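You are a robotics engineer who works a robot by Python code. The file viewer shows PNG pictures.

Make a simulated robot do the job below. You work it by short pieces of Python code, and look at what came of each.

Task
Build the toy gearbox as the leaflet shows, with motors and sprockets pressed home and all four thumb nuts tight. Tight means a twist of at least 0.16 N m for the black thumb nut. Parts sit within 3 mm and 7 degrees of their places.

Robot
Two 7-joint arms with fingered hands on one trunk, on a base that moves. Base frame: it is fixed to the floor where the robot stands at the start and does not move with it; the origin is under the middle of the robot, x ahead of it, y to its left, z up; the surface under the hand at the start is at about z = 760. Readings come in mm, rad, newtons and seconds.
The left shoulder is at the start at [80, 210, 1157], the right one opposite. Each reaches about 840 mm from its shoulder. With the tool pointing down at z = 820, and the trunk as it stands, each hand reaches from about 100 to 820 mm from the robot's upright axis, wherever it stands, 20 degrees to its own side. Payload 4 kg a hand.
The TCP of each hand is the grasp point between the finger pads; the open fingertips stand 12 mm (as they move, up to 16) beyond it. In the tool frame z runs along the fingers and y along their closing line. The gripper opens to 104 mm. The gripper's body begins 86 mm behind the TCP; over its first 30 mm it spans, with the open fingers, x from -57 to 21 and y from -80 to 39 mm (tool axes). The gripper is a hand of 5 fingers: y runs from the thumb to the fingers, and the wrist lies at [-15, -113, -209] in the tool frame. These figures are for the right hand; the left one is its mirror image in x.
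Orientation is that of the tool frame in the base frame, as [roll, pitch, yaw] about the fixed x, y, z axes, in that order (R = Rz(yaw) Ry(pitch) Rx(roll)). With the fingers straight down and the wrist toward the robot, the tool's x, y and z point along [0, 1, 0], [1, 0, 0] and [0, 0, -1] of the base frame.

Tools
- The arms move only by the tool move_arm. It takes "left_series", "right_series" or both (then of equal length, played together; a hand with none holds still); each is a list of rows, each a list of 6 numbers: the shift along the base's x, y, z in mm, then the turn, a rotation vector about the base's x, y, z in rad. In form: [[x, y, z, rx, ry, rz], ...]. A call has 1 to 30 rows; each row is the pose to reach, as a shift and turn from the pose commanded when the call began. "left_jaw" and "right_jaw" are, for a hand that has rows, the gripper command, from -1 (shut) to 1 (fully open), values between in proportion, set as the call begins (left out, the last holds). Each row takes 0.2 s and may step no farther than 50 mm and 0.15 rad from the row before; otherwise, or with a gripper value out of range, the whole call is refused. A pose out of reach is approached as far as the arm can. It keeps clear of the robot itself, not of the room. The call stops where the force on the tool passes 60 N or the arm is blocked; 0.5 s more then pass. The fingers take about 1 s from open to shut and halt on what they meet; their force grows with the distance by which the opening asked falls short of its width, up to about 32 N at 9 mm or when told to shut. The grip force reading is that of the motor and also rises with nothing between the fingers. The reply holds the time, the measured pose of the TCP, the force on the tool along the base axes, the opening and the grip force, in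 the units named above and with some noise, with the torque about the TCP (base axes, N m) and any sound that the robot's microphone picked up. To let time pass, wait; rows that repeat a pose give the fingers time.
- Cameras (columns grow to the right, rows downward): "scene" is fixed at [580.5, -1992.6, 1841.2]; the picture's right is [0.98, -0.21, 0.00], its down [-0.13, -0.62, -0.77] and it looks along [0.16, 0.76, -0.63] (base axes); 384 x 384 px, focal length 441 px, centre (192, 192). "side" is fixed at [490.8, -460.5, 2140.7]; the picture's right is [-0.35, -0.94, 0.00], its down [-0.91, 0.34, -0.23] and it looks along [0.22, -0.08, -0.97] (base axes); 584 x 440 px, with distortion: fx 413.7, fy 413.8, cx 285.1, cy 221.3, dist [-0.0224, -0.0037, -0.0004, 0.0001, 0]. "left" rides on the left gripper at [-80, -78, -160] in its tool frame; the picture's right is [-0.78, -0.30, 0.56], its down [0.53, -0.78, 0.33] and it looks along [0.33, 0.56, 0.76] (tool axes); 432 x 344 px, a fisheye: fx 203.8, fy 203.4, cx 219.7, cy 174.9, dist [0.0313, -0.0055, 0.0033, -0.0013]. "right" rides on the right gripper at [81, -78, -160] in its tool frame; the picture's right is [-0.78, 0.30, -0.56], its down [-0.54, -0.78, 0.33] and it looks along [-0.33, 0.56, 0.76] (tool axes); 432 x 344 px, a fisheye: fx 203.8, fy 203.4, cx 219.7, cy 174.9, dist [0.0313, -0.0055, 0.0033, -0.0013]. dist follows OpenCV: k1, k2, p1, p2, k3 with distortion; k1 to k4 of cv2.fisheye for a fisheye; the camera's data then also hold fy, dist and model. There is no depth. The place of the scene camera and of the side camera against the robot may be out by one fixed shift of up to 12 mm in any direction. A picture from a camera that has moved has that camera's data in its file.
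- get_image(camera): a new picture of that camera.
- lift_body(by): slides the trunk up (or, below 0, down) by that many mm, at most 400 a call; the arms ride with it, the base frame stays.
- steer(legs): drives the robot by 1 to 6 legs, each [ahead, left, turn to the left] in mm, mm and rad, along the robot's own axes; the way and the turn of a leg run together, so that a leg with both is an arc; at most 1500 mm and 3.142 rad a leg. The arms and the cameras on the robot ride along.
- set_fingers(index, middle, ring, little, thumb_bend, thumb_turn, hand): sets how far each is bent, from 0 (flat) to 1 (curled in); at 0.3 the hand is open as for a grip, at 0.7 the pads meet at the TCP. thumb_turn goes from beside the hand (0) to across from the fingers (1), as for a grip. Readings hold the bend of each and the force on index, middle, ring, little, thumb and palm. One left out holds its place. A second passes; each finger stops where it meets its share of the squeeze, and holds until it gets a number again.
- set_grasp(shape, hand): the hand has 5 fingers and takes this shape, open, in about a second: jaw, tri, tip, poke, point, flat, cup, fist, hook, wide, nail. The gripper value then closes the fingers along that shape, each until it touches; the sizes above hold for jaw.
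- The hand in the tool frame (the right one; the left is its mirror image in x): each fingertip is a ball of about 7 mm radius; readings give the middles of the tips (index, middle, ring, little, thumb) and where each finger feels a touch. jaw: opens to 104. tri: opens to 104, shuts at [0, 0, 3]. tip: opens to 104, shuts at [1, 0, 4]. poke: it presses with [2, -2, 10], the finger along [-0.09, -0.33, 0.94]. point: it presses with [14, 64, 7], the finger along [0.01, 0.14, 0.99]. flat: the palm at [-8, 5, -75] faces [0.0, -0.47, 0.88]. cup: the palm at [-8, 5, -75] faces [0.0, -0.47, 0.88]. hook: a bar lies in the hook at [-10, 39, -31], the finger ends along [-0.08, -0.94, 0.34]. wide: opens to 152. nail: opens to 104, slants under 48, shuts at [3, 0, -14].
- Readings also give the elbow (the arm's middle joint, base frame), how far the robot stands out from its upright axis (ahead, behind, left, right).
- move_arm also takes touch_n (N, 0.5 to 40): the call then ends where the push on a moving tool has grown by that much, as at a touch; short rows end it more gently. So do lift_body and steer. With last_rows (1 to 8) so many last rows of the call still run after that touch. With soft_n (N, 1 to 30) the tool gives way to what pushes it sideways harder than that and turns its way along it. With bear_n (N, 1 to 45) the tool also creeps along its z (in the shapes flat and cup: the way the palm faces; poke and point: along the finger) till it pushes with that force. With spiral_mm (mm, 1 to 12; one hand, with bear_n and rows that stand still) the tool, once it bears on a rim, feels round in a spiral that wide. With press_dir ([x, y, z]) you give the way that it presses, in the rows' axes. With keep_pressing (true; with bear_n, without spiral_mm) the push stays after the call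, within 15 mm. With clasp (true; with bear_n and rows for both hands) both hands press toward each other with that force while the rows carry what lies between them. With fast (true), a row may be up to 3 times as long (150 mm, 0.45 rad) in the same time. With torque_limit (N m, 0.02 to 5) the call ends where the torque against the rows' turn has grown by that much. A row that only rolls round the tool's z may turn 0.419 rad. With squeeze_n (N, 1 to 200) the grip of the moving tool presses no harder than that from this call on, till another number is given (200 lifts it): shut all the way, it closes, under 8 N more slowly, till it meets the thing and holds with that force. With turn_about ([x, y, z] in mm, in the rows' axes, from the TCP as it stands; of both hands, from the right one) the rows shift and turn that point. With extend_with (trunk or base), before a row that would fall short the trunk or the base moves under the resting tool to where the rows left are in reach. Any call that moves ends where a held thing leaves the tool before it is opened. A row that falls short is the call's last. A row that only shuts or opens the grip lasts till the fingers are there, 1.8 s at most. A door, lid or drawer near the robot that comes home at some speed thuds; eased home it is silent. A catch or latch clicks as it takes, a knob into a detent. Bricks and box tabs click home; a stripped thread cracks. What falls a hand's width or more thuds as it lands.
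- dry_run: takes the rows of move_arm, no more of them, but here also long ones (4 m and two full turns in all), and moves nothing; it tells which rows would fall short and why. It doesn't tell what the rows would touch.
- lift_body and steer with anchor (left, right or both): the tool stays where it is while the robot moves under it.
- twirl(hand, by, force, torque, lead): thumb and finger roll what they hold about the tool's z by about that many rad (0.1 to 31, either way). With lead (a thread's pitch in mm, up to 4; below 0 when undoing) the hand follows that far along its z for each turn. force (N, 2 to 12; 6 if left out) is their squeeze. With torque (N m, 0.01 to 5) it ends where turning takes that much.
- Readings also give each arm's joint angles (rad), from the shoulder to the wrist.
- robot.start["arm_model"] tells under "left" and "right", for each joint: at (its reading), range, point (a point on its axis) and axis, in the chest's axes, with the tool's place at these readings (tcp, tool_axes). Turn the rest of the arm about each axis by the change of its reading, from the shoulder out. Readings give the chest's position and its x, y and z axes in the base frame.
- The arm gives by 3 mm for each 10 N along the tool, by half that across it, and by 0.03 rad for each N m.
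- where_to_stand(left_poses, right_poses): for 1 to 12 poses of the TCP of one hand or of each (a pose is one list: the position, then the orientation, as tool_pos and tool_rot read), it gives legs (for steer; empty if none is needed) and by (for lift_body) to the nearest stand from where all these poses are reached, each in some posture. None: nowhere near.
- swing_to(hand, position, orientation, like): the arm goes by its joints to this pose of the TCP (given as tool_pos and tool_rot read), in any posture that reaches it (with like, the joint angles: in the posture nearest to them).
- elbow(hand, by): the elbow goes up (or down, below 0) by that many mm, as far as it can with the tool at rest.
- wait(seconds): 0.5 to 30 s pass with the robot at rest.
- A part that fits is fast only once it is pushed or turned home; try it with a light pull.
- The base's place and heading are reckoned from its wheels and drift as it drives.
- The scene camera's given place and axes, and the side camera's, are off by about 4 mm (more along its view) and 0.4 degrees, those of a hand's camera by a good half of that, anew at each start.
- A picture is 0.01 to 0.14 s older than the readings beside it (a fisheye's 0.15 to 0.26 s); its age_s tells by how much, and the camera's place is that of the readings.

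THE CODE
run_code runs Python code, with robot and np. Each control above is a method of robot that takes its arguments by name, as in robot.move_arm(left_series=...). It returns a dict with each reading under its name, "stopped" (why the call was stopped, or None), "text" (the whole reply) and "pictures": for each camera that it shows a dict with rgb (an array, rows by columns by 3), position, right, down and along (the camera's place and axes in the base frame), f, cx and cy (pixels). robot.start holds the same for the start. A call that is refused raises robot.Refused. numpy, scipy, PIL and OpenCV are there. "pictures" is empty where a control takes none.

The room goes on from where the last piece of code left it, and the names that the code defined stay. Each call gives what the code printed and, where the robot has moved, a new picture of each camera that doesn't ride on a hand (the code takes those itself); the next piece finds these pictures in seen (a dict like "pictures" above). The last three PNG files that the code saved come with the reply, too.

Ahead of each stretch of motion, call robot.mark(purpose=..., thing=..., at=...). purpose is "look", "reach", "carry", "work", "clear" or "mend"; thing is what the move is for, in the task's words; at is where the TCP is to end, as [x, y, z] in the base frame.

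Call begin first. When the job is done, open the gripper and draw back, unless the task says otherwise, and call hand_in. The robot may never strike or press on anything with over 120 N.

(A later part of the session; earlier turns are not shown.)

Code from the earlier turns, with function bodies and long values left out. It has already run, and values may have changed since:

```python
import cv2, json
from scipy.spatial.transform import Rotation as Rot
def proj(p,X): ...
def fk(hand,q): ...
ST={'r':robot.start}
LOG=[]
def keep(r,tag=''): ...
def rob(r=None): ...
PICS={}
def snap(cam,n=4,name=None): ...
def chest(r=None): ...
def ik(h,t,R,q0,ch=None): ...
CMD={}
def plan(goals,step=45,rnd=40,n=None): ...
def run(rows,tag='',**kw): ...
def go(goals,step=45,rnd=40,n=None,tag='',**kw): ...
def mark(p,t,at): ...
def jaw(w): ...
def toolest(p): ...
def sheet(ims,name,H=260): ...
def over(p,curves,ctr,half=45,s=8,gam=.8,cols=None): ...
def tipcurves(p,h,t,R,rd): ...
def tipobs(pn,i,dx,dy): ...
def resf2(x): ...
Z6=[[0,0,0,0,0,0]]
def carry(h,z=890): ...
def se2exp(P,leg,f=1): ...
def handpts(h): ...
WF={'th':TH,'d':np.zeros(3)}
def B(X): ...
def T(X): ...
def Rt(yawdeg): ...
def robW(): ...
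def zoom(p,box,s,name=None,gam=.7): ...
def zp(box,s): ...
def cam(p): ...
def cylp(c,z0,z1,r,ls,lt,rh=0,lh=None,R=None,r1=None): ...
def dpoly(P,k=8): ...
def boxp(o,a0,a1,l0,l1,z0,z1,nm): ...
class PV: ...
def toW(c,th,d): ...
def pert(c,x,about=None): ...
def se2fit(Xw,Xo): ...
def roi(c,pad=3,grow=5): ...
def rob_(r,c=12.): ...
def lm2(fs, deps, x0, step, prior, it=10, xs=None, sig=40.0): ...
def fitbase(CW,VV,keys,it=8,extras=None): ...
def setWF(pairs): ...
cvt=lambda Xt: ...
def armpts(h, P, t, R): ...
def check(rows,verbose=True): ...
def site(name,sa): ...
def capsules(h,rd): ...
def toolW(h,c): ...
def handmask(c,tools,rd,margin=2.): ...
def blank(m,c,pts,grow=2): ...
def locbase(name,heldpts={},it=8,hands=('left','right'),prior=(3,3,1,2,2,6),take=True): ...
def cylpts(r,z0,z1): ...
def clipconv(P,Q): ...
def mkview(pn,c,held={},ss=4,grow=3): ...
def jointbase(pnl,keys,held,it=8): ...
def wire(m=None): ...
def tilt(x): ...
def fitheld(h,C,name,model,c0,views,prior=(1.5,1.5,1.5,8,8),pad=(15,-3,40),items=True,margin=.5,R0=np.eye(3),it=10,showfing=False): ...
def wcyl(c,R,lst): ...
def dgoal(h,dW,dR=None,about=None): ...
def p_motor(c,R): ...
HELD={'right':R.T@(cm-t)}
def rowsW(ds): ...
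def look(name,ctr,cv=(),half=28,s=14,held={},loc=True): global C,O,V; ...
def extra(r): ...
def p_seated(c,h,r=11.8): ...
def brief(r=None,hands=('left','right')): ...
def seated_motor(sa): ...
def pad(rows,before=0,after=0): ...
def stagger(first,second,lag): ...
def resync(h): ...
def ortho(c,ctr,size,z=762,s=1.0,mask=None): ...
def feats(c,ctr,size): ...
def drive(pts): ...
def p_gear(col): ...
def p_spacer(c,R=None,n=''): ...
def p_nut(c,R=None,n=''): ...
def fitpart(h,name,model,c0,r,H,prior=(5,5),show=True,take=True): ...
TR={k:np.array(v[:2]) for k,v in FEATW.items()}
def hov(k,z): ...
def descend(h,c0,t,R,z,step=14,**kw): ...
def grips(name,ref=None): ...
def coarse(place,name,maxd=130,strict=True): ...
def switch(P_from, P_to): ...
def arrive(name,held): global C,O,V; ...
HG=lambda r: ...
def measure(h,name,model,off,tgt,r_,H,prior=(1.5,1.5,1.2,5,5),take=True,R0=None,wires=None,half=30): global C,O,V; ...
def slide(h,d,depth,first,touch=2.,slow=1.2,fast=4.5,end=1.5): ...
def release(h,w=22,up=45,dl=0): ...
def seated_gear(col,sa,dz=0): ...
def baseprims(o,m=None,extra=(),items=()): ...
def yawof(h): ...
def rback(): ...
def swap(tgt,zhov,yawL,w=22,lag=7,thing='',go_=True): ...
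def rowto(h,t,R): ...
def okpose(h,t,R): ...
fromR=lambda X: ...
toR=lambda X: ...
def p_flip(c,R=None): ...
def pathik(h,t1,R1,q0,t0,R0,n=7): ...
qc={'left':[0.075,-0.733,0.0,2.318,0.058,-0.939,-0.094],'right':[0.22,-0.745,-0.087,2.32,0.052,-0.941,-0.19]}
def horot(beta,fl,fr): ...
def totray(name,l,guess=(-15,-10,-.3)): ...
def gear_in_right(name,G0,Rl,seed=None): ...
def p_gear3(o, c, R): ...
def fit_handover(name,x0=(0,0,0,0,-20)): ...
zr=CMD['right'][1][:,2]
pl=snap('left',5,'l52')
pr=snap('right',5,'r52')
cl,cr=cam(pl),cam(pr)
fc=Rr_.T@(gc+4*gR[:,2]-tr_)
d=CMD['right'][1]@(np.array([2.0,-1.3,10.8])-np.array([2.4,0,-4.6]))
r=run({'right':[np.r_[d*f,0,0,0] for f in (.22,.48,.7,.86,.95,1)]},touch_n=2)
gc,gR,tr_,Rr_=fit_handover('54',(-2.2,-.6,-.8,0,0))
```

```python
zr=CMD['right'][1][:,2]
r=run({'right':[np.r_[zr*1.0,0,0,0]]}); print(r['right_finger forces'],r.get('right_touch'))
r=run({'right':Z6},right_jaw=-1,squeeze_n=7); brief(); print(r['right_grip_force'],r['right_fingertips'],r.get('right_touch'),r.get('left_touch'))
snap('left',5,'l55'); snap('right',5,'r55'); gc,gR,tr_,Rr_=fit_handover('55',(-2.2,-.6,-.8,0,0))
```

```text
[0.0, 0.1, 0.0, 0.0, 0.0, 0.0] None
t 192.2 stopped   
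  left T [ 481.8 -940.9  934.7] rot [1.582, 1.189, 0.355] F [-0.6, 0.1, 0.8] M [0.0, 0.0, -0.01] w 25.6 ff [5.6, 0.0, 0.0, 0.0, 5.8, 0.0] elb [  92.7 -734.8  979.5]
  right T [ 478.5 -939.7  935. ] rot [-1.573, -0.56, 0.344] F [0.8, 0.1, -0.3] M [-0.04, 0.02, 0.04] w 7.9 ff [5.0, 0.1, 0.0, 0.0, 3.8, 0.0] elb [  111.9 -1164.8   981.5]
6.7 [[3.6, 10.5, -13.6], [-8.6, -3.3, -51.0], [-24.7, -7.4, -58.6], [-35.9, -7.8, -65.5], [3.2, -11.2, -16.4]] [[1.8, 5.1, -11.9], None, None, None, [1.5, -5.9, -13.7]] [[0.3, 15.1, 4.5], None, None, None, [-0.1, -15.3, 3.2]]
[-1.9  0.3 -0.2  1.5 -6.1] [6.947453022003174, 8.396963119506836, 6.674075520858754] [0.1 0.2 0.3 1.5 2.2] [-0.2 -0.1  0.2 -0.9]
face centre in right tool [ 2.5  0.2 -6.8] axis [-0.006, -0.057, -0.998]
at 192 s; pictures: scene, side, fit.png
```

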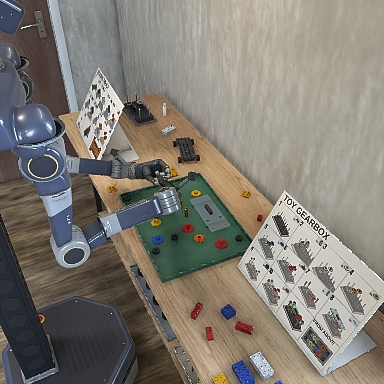

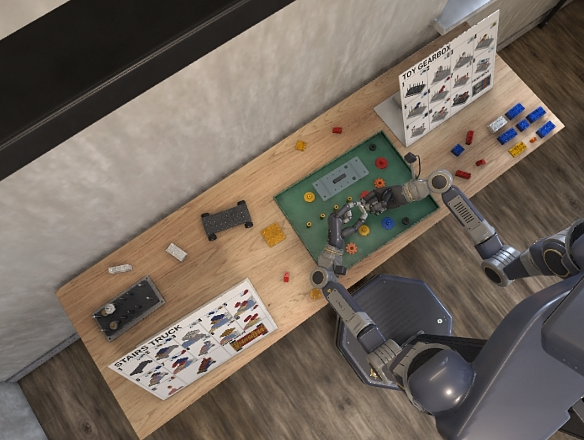

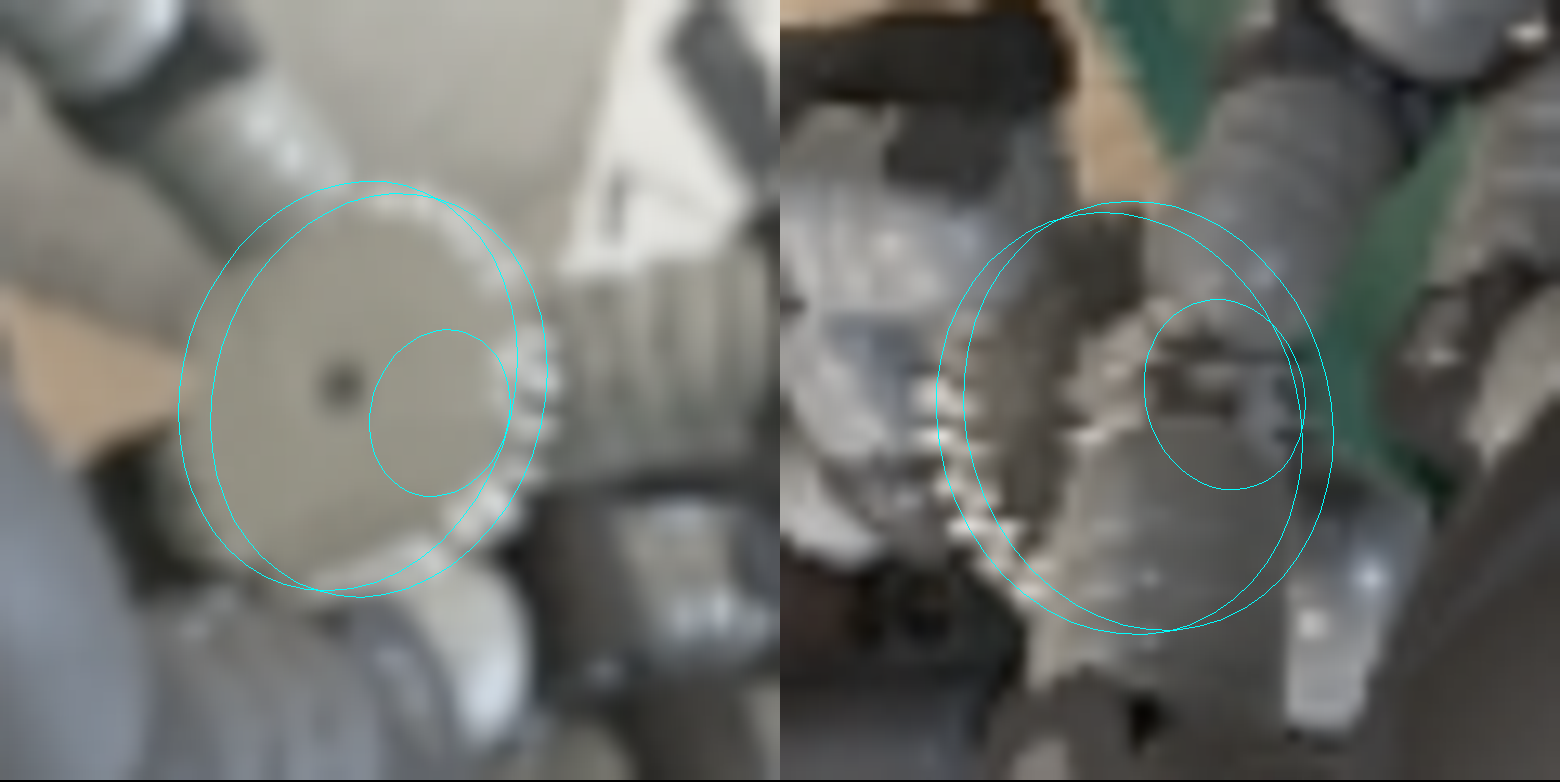

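```python
r=run({'right':Z6},right_jaw=jaw(14)); print(r['right_finger forces'],r['right_fingertips'][0],r['right_fingertips'][4])
adv=0
for k in range(4):
    r=run({'right':[np.r_[zr*.9,0,0,0]]*2}); adv+=.9; print(adv,r['right_finger forces'],r.get('right_touch'),r['right_force'],r['left_fingertips'][0],r['left_fingertips'][4])
    if r.get('right_touch'): break
snap('left',5,'l56'); snap('right',5,'r56'); gc,gR,tr_,Rr_=fit_handover('56',(-2.2,-.6,-.8,0,0))
```

```text
[0.0, 0.1, 0.1, 0.0, 0.0, 0.1] [3.4, 13.9, -13.3] [3.4, -13.6, -15.4]
0.9 [0.1, 0.0, 0.0, 0.1, 0.0, 0.0] None [0.1, 0.2, -0.3] [-0.2, 18.6, 5.0] [-0.3, -20.8, 2.6]
1.8 [0.7, 0.0, 0.0, 0.1, 0.2, 0.1] [[7.2, 10.8, -7.2], None, None, None, None] [0.2, -0.8, 0.2] [0.7, 20.1, 3.8] [-0.3, -20.8, 2.6]
[-1.9 -0.1 -1.1  0.2  0.6] [7.052523612976074, 9.47856616973877, 3.9915079811892733] [0.1 0.2 0.3 1.7 2. ] [-0.  -0.   0.5  0.1]
face centre in right tool [ 2.8  0.8 -7.7] axis [-0.007, 0.012, -1.0]
at 195 s; pictures: scene, side, fit.png
```

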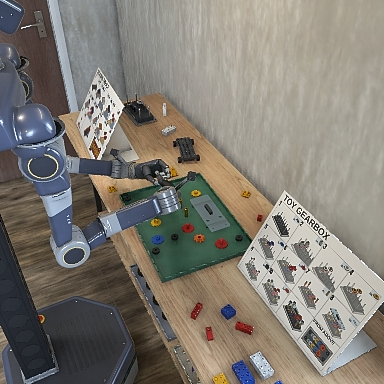

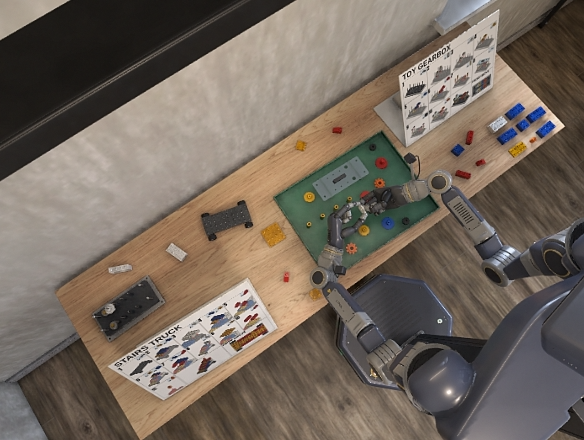

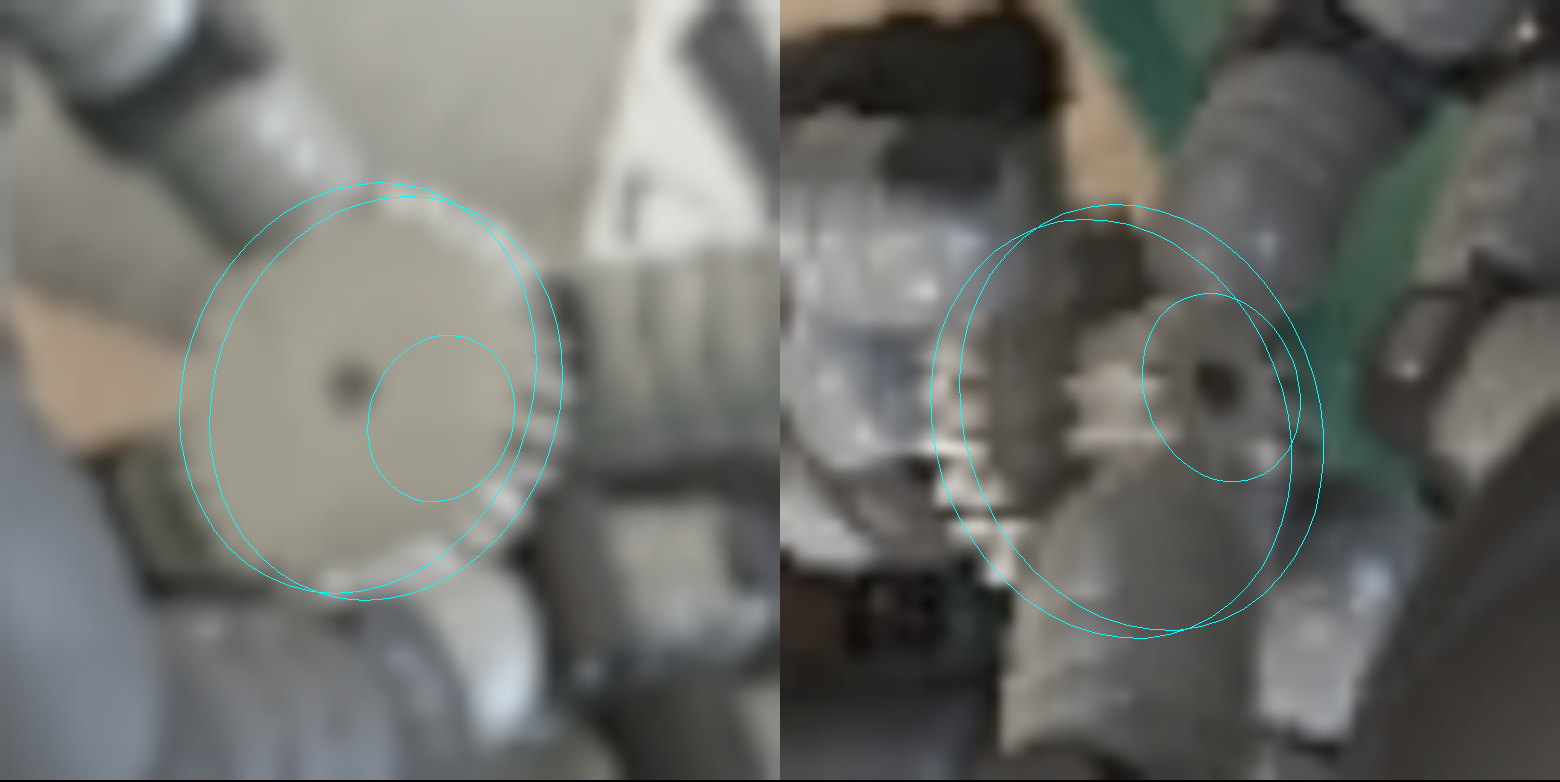

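```python
import inspect
mark('mend','white gear',CMD['right'][0])
r=run({'right':Z6},right_jaw=-1,squeeze_n=7.5); brief(); grips('57'); print(Z6)
```

```text
t 195.3 stopped   
  left T [ 482.  -940.4  934.7] rot [1.582, 1.189, 0.355] F [-0.5, 0.9, 0.2] M [-0.01, 0.01, -0.03] w 24.4 ff [5.1, 0.0, 0.0, 0.1, 5.0, 0.0] elb [  92.7 -734.8  979.5]
  right T [ 477.9 -937.9  935.2] rot [-1.573, -0.56, 0.346] F [-0.2, -0.3, -0.1] M [0.04, 0.02, 0.0] w 9.4 ff [2.0, 0.0, 0.0, 0.0, 0.9, 0.0] elb [  109.5 -1165.8   979.7]
  left gf 5.8 w 24.4 5.1 5.0 [0.7, 20.1, 3.8] [-0.5, -20.6, 3.4] [[0.0, 15.1, 3.2], None, None, None, [-1.0, -14.5, 3.2]]
  right gf 7.9 w 9.4 2.0 0.9 [2.6, 11.5, -14.1] [3.1, -12.8, -14.6] [[3.9, 7.6, -11.7], None, None, None, [3.5, -6.0, -15.2]]
[[0, 0, 0, 0, 0, 0]]
at 195 s; pictures: scene, side, fit.png
```

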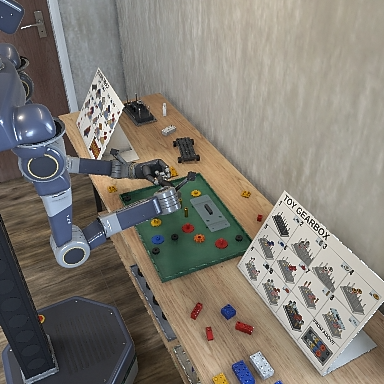

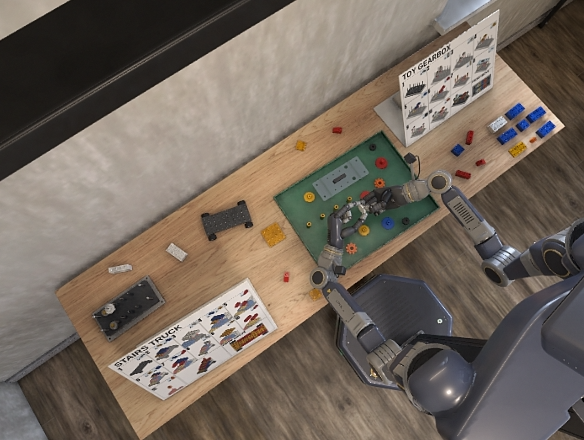

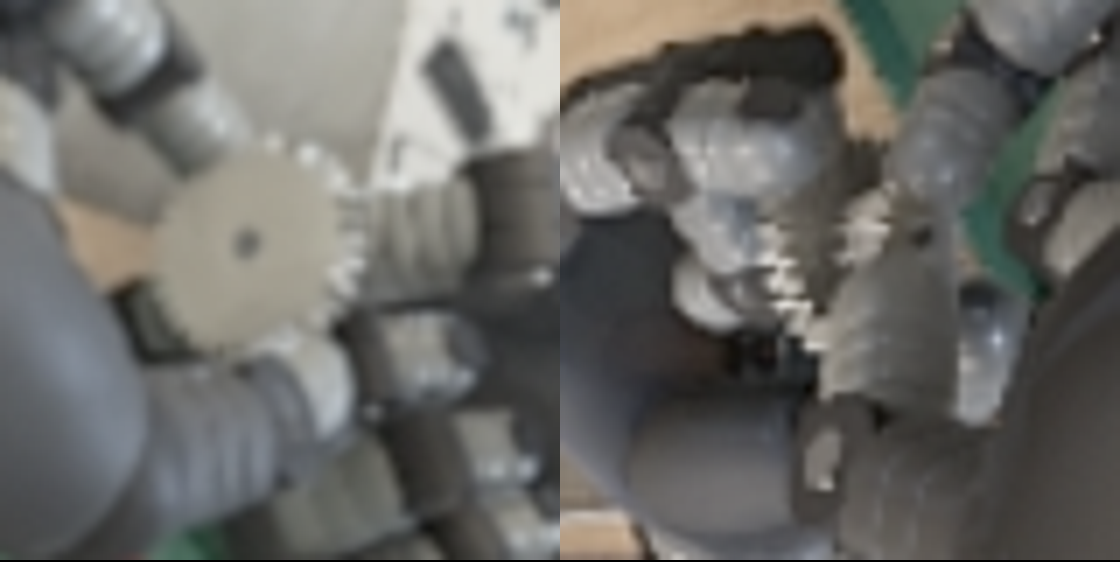

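```python
x=robot.get_image(camera='right'); print(x.keys()); 
r=keep(robot.wait(seconds=0.5)); brief(); grips('57')
```

```text
dict_keys(['stopped', 'text', 'taken', 'pictures'])
t 195.8 stopped   
  left T [ 482.  -940.4  934.7] rot [1.582, 1.189, 0.355] F [-0.6, 1.5, 0.4] M [-0.02, 0.01, 0.0] w 24.5 ff [5.6, 0.0, 0.0, 0.0, 5.3, 0.0] elb [  92.7 -734.8  979.5]
  right T [ 478.1 -937.9  935.2] rot [-1.573, -0.56, 0.345] F [0.0, 0.0, 0.2] M [0.02, 0.02, -0.01] w 7.1 ff [4.4, 0.1, 0.1, 0.1, 2.3, 0.0] elb [  109.5 -1165.8   979.7]
  left gf 5.9 w 24.5 5.6 5.3 [0.7, 20.1, 3.8] [-0.5, -20.6, 3.4] [[0.2, 15.3, 4.0], None, None, None, [-1.0, -13.2, 3.1]]
  right gf 3.2 w 7.1 4.4 2.3 [2.9, 10.4, -14.4] [4.1, -12.2, -14.8] [[4.9, 6.1, -12.0], None, None, None, [4.6, -6.6, -15.3]]
at 196 s; pictures: scene, side, fit.png
```

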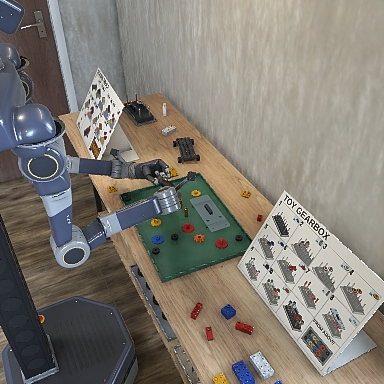

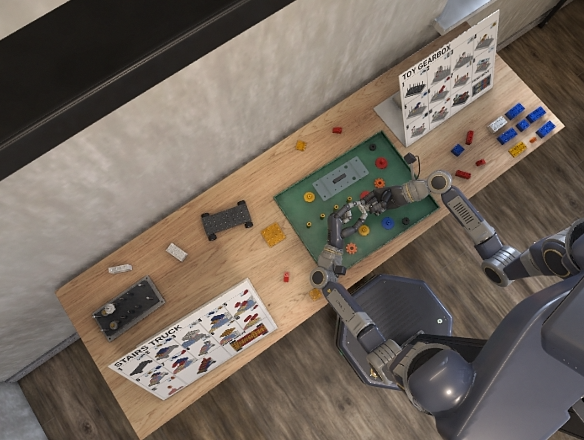

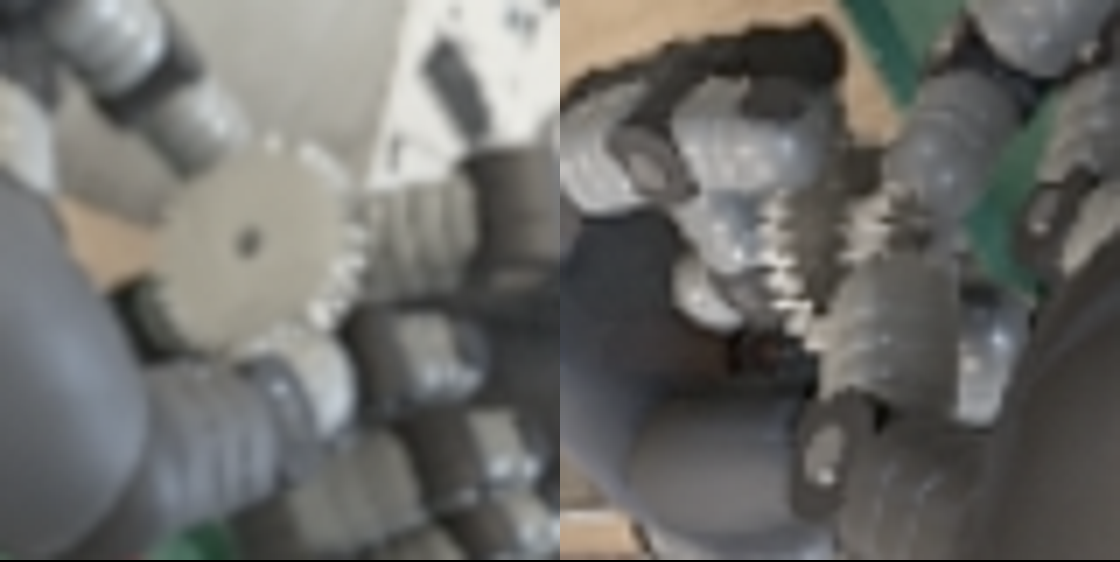

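```python
q=rob()
ch=chest(); ql=np.array(ST['r']['left_joint angles']); tL,RL=CMD['left']
def jpath(h,qa,qb,n=21):
    c,Rc=chest(); out=[]
    for u in np.linspace(0,1,n):
        a,b,P=fk(h,qa+(qb-qa)*u); out.append((c+Rc@a,Rc@b,P@Rc.T+c))
    return out
for back in (50,90):
  for up in (0,50):
    t1=tL-RL[:,2]*back+[0,0,up]; qa,e,P=ik('left',t1,RL,ql)
    for yw in (-40,-20,0,20):
        tg=hov('yel1',845+130); qb,e2,P2=ik('left',tg,Rt(yw),np.array(qc['left']))
        pa=jpath('left',qa,qb); X=np.array([p[0] for p in pa]); d=X-X[0]; u=(X[-1]-X[0])/np.linalg.norm(X[-1]-X[0]); dev=np.linalg.norm(d-np.clip(d@u,0,np.linalg.norm(X[-1]-X[0]))[:,None]*u,axis=1).max()
        print(back,up,yw,'e',round(e,1),round(e2,1),np.round(qb,2).tolist(),'dev',round(dev),'zmin',round(X[:,2].min()),'zmax',round(X[:,2].max()),'l',np.round([T(X)[:,1].min(),T(X)[:,1].max()]),'a',np.round([T(X)[:,0].min(),T(X)[:,0].max()]))
print(np.round(qa,2).tolist())
```

```text
50 0 -40 e 0.0 0.0 [-0.08, 0.79, -0.08, 1.15, 0.4, -1.38, -0.54] dev 174 zmin 935 zmax 981 l [-889. -726.] a [479. 739.]
50 0 -20 e 0.0 0.0 [-0.15, 0.73, -0.08, 1.25, 0.15, -1.34, -0.14] dev 150 zmin 935 zmax 989 l [-889. -753.] a [479. 734.]
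50 0 0 e 0.0 0.0 [-0.24, 0.72, -0.07, 1.27, -0.12, -1.37, 0.27] dev 132 zmin 935 zmax 989 l [-889. -778.] a [479. 733.]
50 0 20 e 0.0 0.0 [-0.33, 0.76, -0.07, 1.2, -0.36, -1.45, 0.66] dev 124 zmin 935 zmax 980 l [-889. -795.] a [479. 737.]
50 50 -40 e 0.0 0.0 [-0.08, 0.79, -0.08, 1.15, 0.4, -1.38, -0.54] dev 174 zmin 957 zmax 1033 l [-889. -725.] a [479. 735.]
50 50 -20 e 0.0 0.0 [-0.15, 0.73, -0.08, 1.25, 0.15, -1.34, -0.14] dev 154 zmin 970 zmax 1038 l [-889. -751.] a [479. 729.]
50 50 0 e 0.0 0.0 [-0.24, 0.72, -0.07, 1.27, -0.12, -1.37, 0.27] dev 137 zmin 974 zmax 1035 l [-889. -774.] a [479. 728.]
50 50 20 e 0.0 0.0 [-0.33, 0.76, -0.07, 1.2, -0.36, -1.45, 0.66] dev 128 zmin 974 zmax 1025 l [-889. -791.] a [479. 733.]
90 0 -40 e 0.0 0.0 [-0.08, 0.79, -0.08, 1.15, 0.4, -1.38, -0.54] dev 205 zmin 935 zmax 994 l [-869. -692.] a [478. 745.]
90 0 -20 e 0.0 0.0 [-0.15, 0.73, -0.08, 1.25, 0.15, -1.34, -0.14] dev 179 zmin 935 zmax 1002 l [-869. -721.] a [478. 740.]
90 0 0 e 0.0 0.0 [-0.24, 0.72, -0.07, 1.27, -0.12, -1.37, 0.27] dev 158 zmin 935 zmax 1001 l [-869. -748.] a [478. 740.]
90 0 20 e 0.0 0.0 [-0.33, 0.76, -0.07, 1.2, -0.36, -1.45, 0.66] dev 147 zmin 935 zmax 991 l [-869. -768.] a [478. 745.]
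90 50 -40 e 0.0 0.0 [-0.08, 0.79, -0.08, 1.15, 0.4, -1.38, -0.54] dev 205 zmin 961 zmax 1046 l [-869. -693.] a [478. 741.]
90 50 -20 e 0.0 0.0 [-0.15, 0.73, -0.08, 1.25, 0.15, -1.34, -0.14] dev 184 zmin 972 zmax 1051 l [-869. -721.] a [478. 735.]
90 50 0 e 0.0 0.0 [-0.24, 0.72, -0.07, 1.27, -0.12, -1.37, 0.27] dev 165 zmin 975 zmax 1048 l [-869. -747.] a [478. 735.]
90 50 20 e 0.0 0.0 [-0.33, 0.76, -0.07, 1.2, -0.36, -1.45, 0.66] dev 152 zmin 975 zmax 1036 l [-869. -765.] a [478. 741.]
[0.37, 0.07, -0.08, 1.25, -1.26, 1.33, 2.51]
at 196 s; pictures: none, as the robot has not moved
```

```python
d=-RL[:,2]
rows=np.array([np.r_[d*s,0,0,0] for s in (0,0,0,2,10,25,42,50)])
mark('clear','white gear',tL+d*50)
r=run({'left':rows},left_jaw=jaw(46)); brief(); grips('58')
```

```text
t 199.2 stopped   
  left T [ 479.4 -890.2  934.4] rot [1.582, 1.189, 0.355] F [0.5, -0.1, -0.2] M [0.02, 0.0, 0.03] w 46.9 ff [0.0, 0.0, 0.0, 0.0, 0.1, 0.1] elb [  93.6 -737.1  982.3]
  right T [ 478.  -937.4  935.4] rot [-1.572, -0.559, 0.345] F [0.5, 0.0, 0.3] M [0.03, 0.01, 0.0] w 7.2 ff [2.3, 0.0, 0.0, 0.0, 2.3, 0.0] elb [  109.5 -1165.8   979.7]
  left gf 0.0 w 46.9 0.0 0.1 [0.1, 30.0, 3.5] [0.0, -31.4, 2.8] None
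  right gf 3.2 w 7.2 2.3 2.3 [3.4, 10.6, -13.1] [4.1, -12.2, -14.8] [[3.8, 5.5, -13.2], None, None, None, [4.0, -6.3, -14.5]]
at 199 s; pictures: scene, side, fit.png
```

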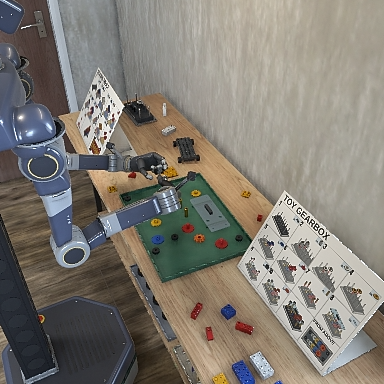

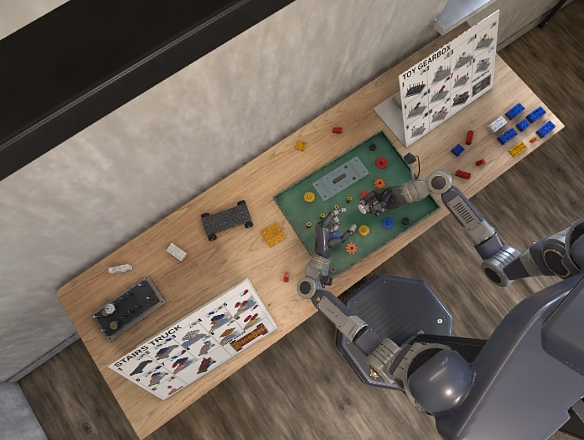

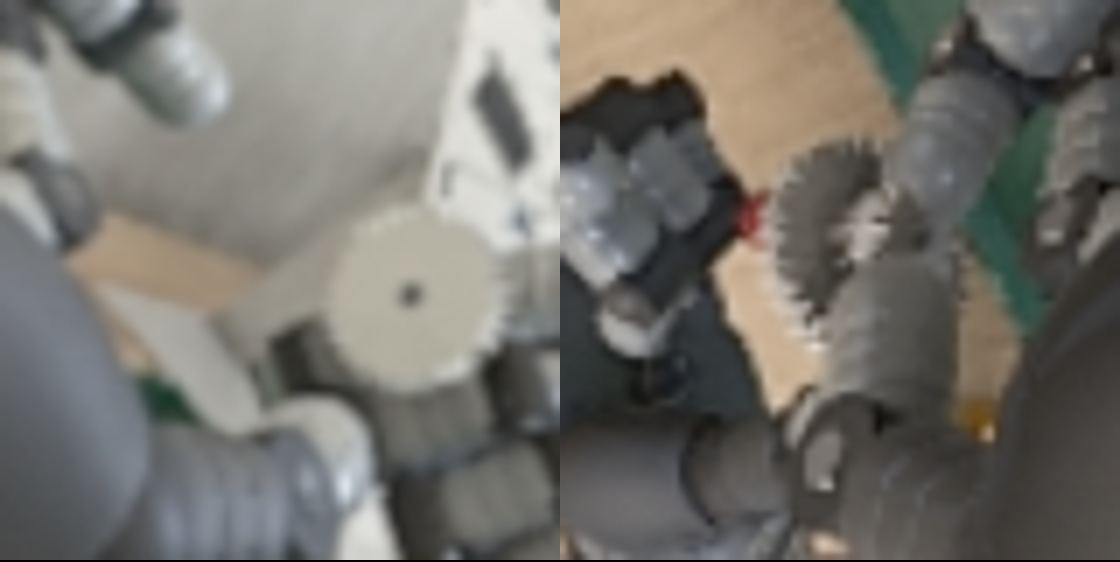

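```python
pl,pr=PICS['l58'],PICS['r58']; cs=[cam(pl),cam(pr)]; tl,Rl=toolest(pl); tr_,Rr_=toolest(pr); Vs=[]
def gp(x): R=Rr_@np.diag([1,-1,-1.])@tilt(x[3:5]); return tr_+Rr_@(np.array([3.5,-.4,-3.5])+x[:3]),R
for c in cs:
    G,R=gp(np.zeros(5)); uv=proj(c,G+cylpts(19,-3,13)@R.T); m=np.zeros((344,432),np.uint8); cv2.fillPoly(m,[cv2.convexHull(uv.round().astype(np.int32))],1)
    if c['cam']=='right': m=m*handmask(c,{'right':(tr_,Rr_)},pr['read'],-1.)
    Vs.append(PV(c,(*(uv.min(0)-2),*(uv.max(0)+3)),m.astype(float),ss=8,hp=.7))
x,e,sd=lm2([(lambda x,v=v,c=c:v.fit(c,p_gear3(c['position'],*gp(x)))) for v,c in zip(Vs,cs)],[range(5)]*2,np.zeros(5),[.3,.3,.3,2,2],[2,2,2,10,10])
c,R=gp(x); print(x,e,sd,'bottom centre in tool',Rr_.T@(c-tr_),'axis',np.round(Rr_.T@R[:,2],3).tolist())
sheet([over(k,wcyl(c,R,[(15.5,0),(15.5,4),(6.6,13),(1.9,0)]),c+R[:,2]*4,half=24,s=16,gam=.7) for k in cs],'fit.png',780)
```

```text
[ 0.9 -0.7  0.4  6.5 -5. ] [9.076127052307129, 8.115439414978027] [0.2 0.2 0.3 2.2 1.7] bottom centre in tool [ 4.4 -1.1 -3.1] axis [-0.05, 0.065, -0.997]
at 199 s; pictures: fit.png
```

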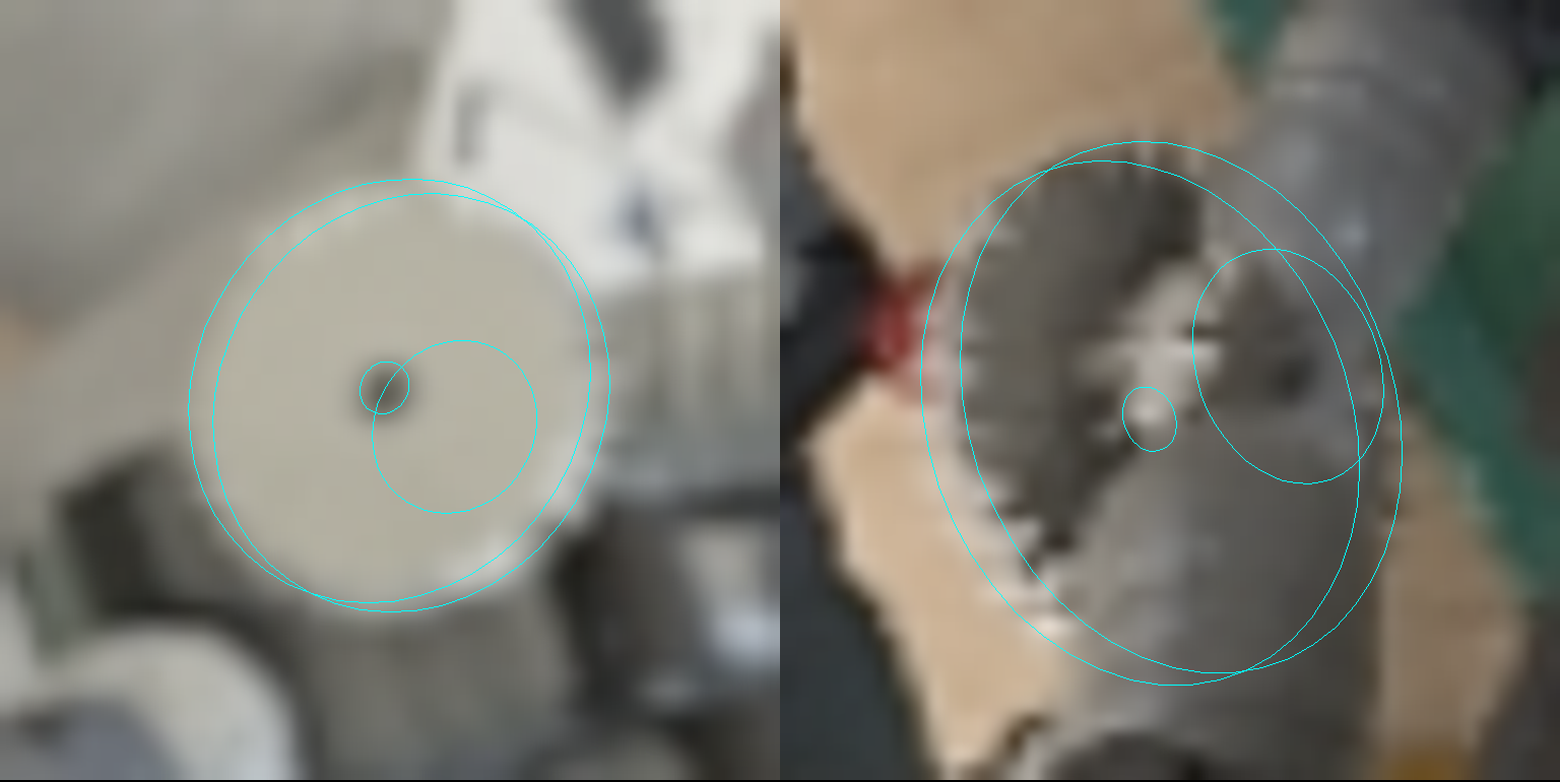

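```python
HELD['right']=np.array([4.4,-1.1,-3.1])
tR,RR=CMD['right']; tc,Rc_=carry('right',1020)
rows=plan({'right':[(tR-RR[:,2]*40+[0,0,10],RR),(tc,Rc_)]},40,40)
print(len(rows['right'])); check(rows)
qq=np.array(ST['r']['right_joint angles'])
for row in rows['right']:
    qq,e,P=ik('right',tR+row[:3],Rot.from_rotvec(row[3:]).as_matrix()@RR,qq)
print(np.round(qq,2).tolist(),e)
print(robot.dry_run(right_series=rows['right'].tolist())['text'])
```

```text
19
right leaf/wall/table [361.1 344.  167.9] ik 27.6 elbow [   28.8 -1113.    996.1]
arm-arm -18
[0.71, -0.24, -0.57, 2.57, -0.0, -1.77, -0.21] 27.55001787497943
right hand would fall short: row 16, 17, 18, 19 (row 16: the arm would meet the robot's body; short by 13.0 mm and 0.087 rad; the last pose is in reach with the trunk moved by 100.0 mm; with extend_with the robot looks for a place from which the rows are in reach)
right fingertips at the last pose, as now bent (base frame): [[617.0, -982.0, 1033.0], [608.0, -997.0, 1075.0], [611.0, -1014.0, 1082.0], [614.0, -1024.0, 1087.0], [596.0, -989.0, 1035.0]]
at 199 s; pictures: scene, side
```

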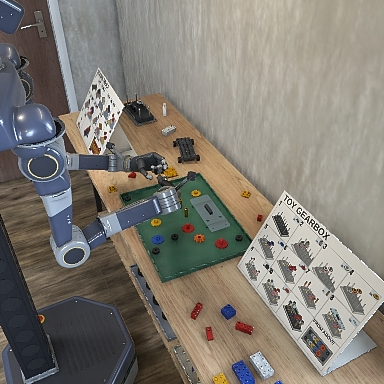

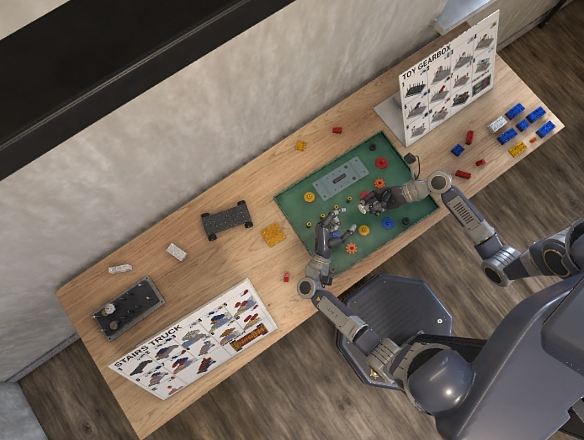

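```python
print(type(LOG),len(LOG),type(LOG[-1]))
last=None
for e_ in LOG:
    rr=e_[1] if isinstance(e_,tuple) else e_
    try:
        z=rr['chest position'][2]
        if last is None or abs(z-last)>12: print(rr['time'],round(z),rr['right_tool_pos'][2],rr['left_tool_pos'][2]); last=z
    except Exception as ex: pass
```

```text
<class 'list'> 73 <class 'tuple'>
2.1 1286 1086.4 1085.7
144.9 949 549.3 551.5
168.1 1285 888.1 866.3
at 199 s; pictures: none, as the robot has not moved
```

```python
tc,Rc_=carry('right')
rows=plan({'right':[(tR-RR[:,2]*40+[0,0,5],RR),(tc,Rc_)]},40,40)
print(len(rows['right'])); check(rows)
x=robot.dry_run(right_series=rows['right'].tolist())['text']; print(x)
qa=np.array(ST['r']['left_joint angles'])
for zt_ in (830,850,870):
  for yw in (-20,0,20):
    tg=hov('yel1',zt_); qb,e2,P2=ik('left',tg,Rt(yw),np.array(qc['left']))
    pa=jpath('left',qa,qb); X=np.array([p[0] for p in pa]); d=X-X[0]; u=(X[-1]-X[0])/np.linalg.norm(X[-1]-X[0]); dev=np.linalg.norm(d-np.clip(d@u,0,np.linalg.norm(X[-1]-X[0]))[:,None]*u,axis=1).max()
    low=min((lambda A:(A[:,2]-A[:,3]).min())(armpts('left',p[2],p[0],p[1])) for p in pa)
    print(zt_,yw,round(e2,1),np.round(qb,2).tolist(),'dev',round(dev),'zmin',round(X[:,2].min()),'low',round(low),'l',np.round([T(X)[:,1].min(),T(X)[:,1].max()]),'a',np.round([T(X)[:,0].min(),T(X)[:,0].max()]))
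```

```text
19
right leaf/wall/table [361.4 344.  167.9] ik 0.0 elbow [ -108.6 -1140.1  1071.3]
arm-arm -18
every row is in reach
right fingertips at the last pose, as now bent (base frame): [[617.0, -982.0, 903.0], [608.0, -997.0, 945.0], [611.0, -1014.0, 952.0], [614.0, -1024.0, 957.0], [596.0, -989.0, 905.0]]
830 -20 0.0 [-0.15, 0.6, -0.09, 0.96, 0.17, -0.92, -0.2] dev 133 zmin 830 low 791 l [-891. -777.] a [478. 708.]
830 0 0.0 [-0.25, 0.58, -0.07, 0.98, -0.17, -0.94, 0.34] dev 111 zmin 830 low 791 l [-891. -808.] a [478. 706.]
830 20 0.0 [-0.33, 0.63, -0.08, 0.91, -0.42, -1.07, 0.84] dev 95 zmin 830 low 791 l [-891. -828.] a [478. 708.]
850 -20 0.0 [-0.15, 0.6, -0.09, 1.02, 0.16, -0.98, -0.19] dev 132 zmin 849 low 810 l [-891. -774.] a [478. 711.]
850 0 0.0 [-0.25, 0.59, -0.07, 1.04, -0.16, -1.01, 0.33] dev 111 zmin 850 low 811 l [-891. -803.] a [478. 709.]
850 20 0.0 [-0.33, 0.64, -0.08, 0.96, -0.4, -1.12, 0.81] dev 97 zmin 850 low 811 l [-891. -823.] a [478. 712.]
870 -20 0.0 [-0.15, 0.61, -0.09, 1.07, 0.16, -1.04, -0.18] dev 133 zmin 868 low 829 l [-891. -771.] a [478. 714.]
870 0 0.0 [-0.25, 0.6, -0.07, 1.09, -0.15, -1.07, 0.32] dev 112 zmin 870 low 831 l [-891. -799.] a [478. 712.]
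870 20 0.0 [-0.33, 0.65, -0.08, 1.02, -0.39, -1.18, 0.78] dev 100 zmin 870 low 831 l [-891. -818.] a [478. 715.]
at 199 s; pictures: scene, side
```

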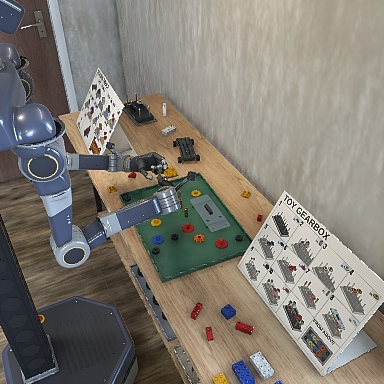

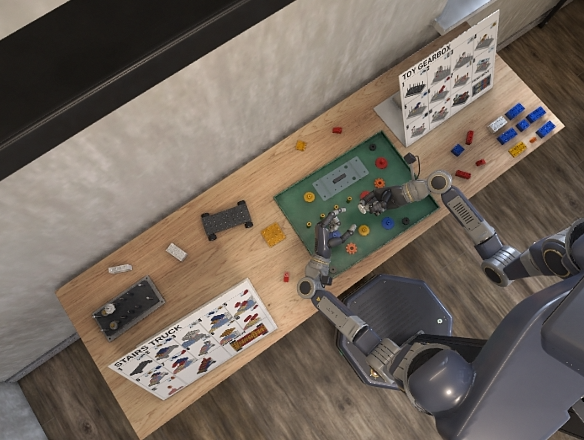

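```python
mark('carry','white gear',tc)
r=run(rows); brief(hands=('right',)); print(r['right_touch'],r['right_joint angles'])
assert not r['stopped'] and r['right_finger forces'][0]>1
tg=hov('yel1',850); qb,e2,P2=ik('left',tg,Rt(0),np.array(qc['left']))
mark('reach','yellow gear',hov('yel1',762))
try:
    r=keep(robot.swing_to(hand='left',position=tg.tolist(),orientation=Rot.from_matrix(Rt(0)).as_euler('xyz').tolist(),like=qb.tolist())); CMD['left']=(tg,Rt(0)); brief(); print(r['left_joint angles'])
except robot.Refused as e: print('refused',e)
```

```text
t 203.5 stopped   
  right T [  302.2 -1146.1   890.7] rot [3.141, 0.002, 1.912] F [0.4, 0.0, 0.6] M [-0.04, -0.01, 0.0] w 6.0 ff [5.4, 0.0, 0.0, 0.0, 5.3, 0.0] elb [ -109.7 -1128.1  1073.1]
[[4.0, 5.2, -14.1], None, None, None, [4.2, -6.5, -13.7]] [0.171, -0.735, -0.04, 2.321, 0.075, -0.948, -0.173]
t 207.4 stopped   
  left T [ 638.4 -868.1  850.5] rot [-3.14, -0.002, 1.883] F [-0.8, -0.5, -0.9] M [-0.02, -0.01, -0.02] w 47.2 ff [0.0, 0.0, 0.0, 0.0, 0.1, 0.0] elb [ 236.6 -769.2 1023. ]
  right T [  302.5 -1146.3   890.5] rot [-3.142, 0.001, 1.909] F [-0.5, 0.1, -0.3] M [0.0, 0.01, -0.02] w 6.4 ff [6.1, 0.0, 0.1, 0.0, 6.1, 0.0] elb [ -109.7 -1128.1  1073.1]
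[-0.241, 0.583, -0.087, 1.051, -0.155, -1.016, 0.339]
at 207 s; pictures: scene, side
```

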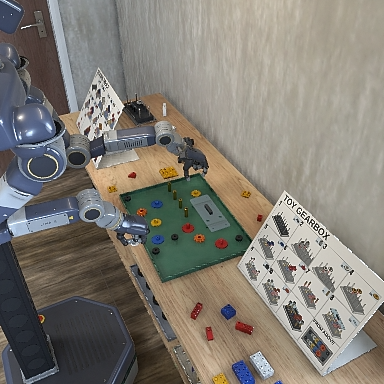

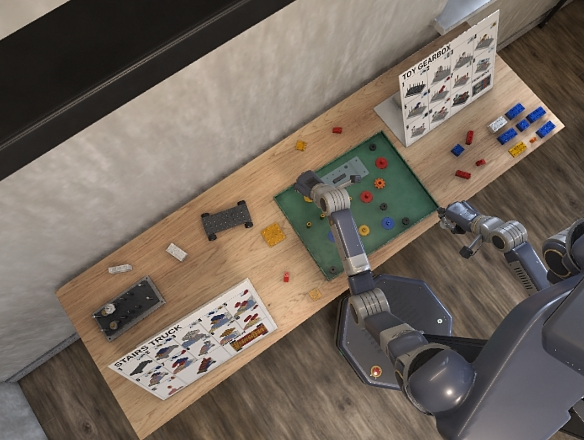

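```python
r=keep(robot.set_grasp(shape='nail',hand='left'))
PIN={'right':np.array([3.5,-.6,0]),'left':np.array([-3.5,-.6,0])}
R0_=Rt(0); tgt=hov('yel1',790)-R0_@PIN['left']
r=go({'left':[(tgt,R0_)]},step=16,left_jaw=jaw(19)); brief(hands=('left',)); print(r['left_fingertips'])
c0,t,R,ims=fitpart('left','59',p_gear('yellow'),TR['yel1'],18.4,12.6)
c=toW(cam(PICS['l59']),WF['th'],WF['d'])
sheet(ims+[over(c,wcyl(c0,np.eye(3),[(18.4,4),(6.6,12.6)])+tipcurves(c,'left',t,R,r),c0+[0,0,15],half=40,s=8)],'fit.png',520)
```

```text
t 210.5 stopped   
  left T [ 638.6 -865.5  790.1] rot [-3.14, -0.002, 1.883] F [-0.2, 0.0, 0.1] M [0.01, 0.0, -0.01] w 23.2 ff [0.0, 0.0, 0.0, 0.0, 0.0, 0.0] elb [ 236.9 -768.1 1020.6]
[[-3.0, 16.9, -14.0], [7.7, -4.8, -46.9], [24.3, -6.9, -54.5], [36.2, -8.9, -62.0], [-1.3, -18.6, -15.6]]
 part left [ 637.4 -868.3  763.6] in tool [-2.2 -1.5 26.3] tool z 789.9 rms 4.7
at 210 s; pictures: scene, side, fit.png
```

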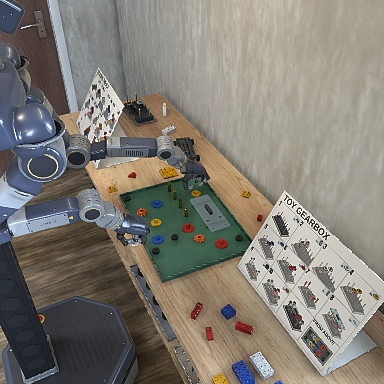

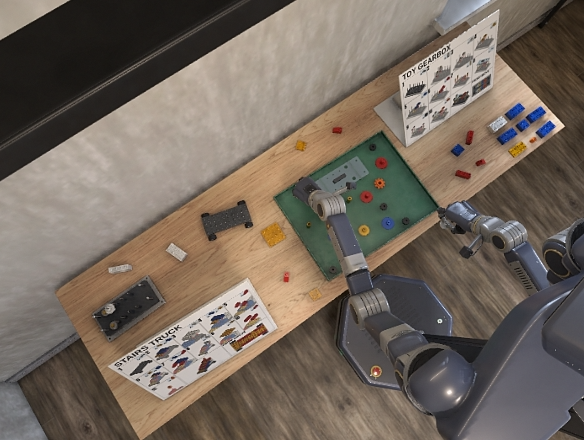

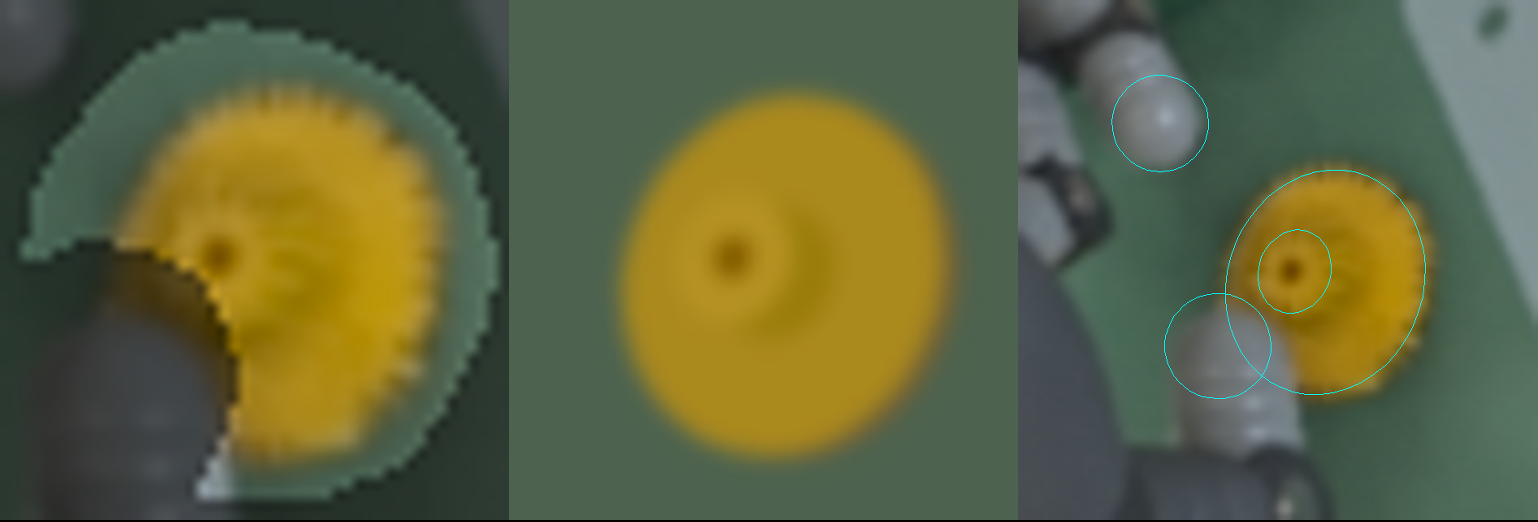

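```python
def down(h,c0,t,R,z,pin,fast=9,touch=1.5,slowlast=4,**kw):
    d=np.array([c0[0],c0[1],z])-(t+R@pin); D=-d[2]; zs=[]; s=0
    while s<D-1e-6:
        s=min(D,s+(min(fast,max(1.5,D-slowlast-s)) if s<D-slowlast else 1.5)); zs.append(s)
    rows=rowsW([[d[0]*min(1,s/(.5*D)),d[1]*min(1,s/(.5*D)),-s] for s in zs])
    r=run({h:rows},**(dict(touch_n=touch) if touch else {}),**kw); brief(hands=(h,)); print('  tips',r[h+'_fingertips'][0],r[h+'_fingertips'][4],r.get(h+'_touch')); return r
r=down('left',c0,t,R,760.,np.array([-3.2,-.6,0]),fast=5)
```

```text
t 213.1 stopped stopped in row 9 (left hand): the force on the tool changed by as much  
  left T [ 637.1 -864.3  761.5] rot [-3.14, -0.002, 1.883] F [0.3, -0.8, 1.2] M [0.02, 0.01, 0.02] w 19.0 ff [0.8, 0.0, 0.0, 0.0, 0.0, 0.1] elb [ 239.1 -770.  1023.6]
  tips [-3.0, 16.9, -14.0] [-2.4, -16.7, -15.2] [[-6.2, 12.6, -7.2], None, None, None, None]
at 213 s; pictures: scene, side
```

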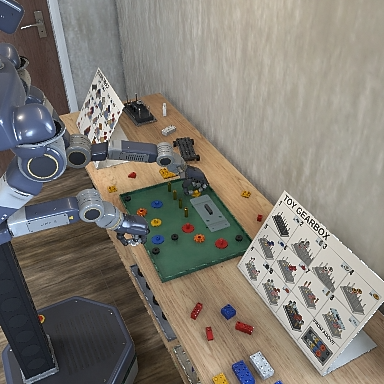

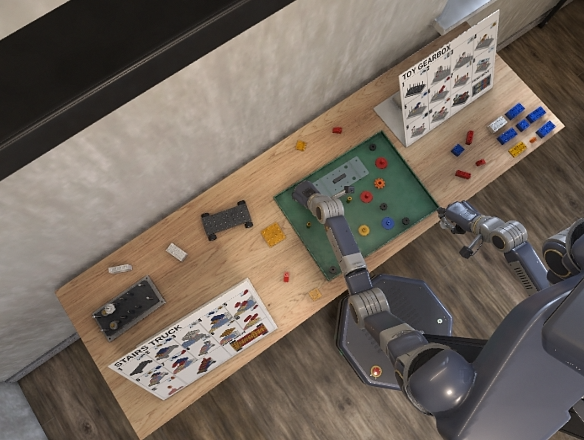

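```python
r=run({'left':Z6*3},left_jaw=-1,squeeze_n=7.5); brief(hands=('left',)); grips('60')
```

```text
t 214.4 stopped   
  left T [ 636.9 -864.1  761.1] rot [-3.14, -0.002, 1.883] F [0.3, -1.1, 0.9] M [0.02, 0.02, -0.02] w 6.3 ff [4.7, 0.0, 0.1, 0.1, 4.9, 0.1] elb [ 239.1 -770.  1023.6]
  left gf 6.5 w 6.3 4.7 4.9 [-4.4, 7.2, -13.5] [-2.5, -12.5, -15.5] [[-6.5, 3.0, -12.5], None, None, None, [-4.7, -7.6, -13.4]]
  right gf 6.9 w 6.4 6.1 6.1 [4.9, 9.8, -14.2] [3.9, -10.7, -15.4] [[4.3, 4.4, -13.4], None, None, None, [4.1, -6.0, -13.8]]
at 214 s; pictures: scene, side, fit.png
```

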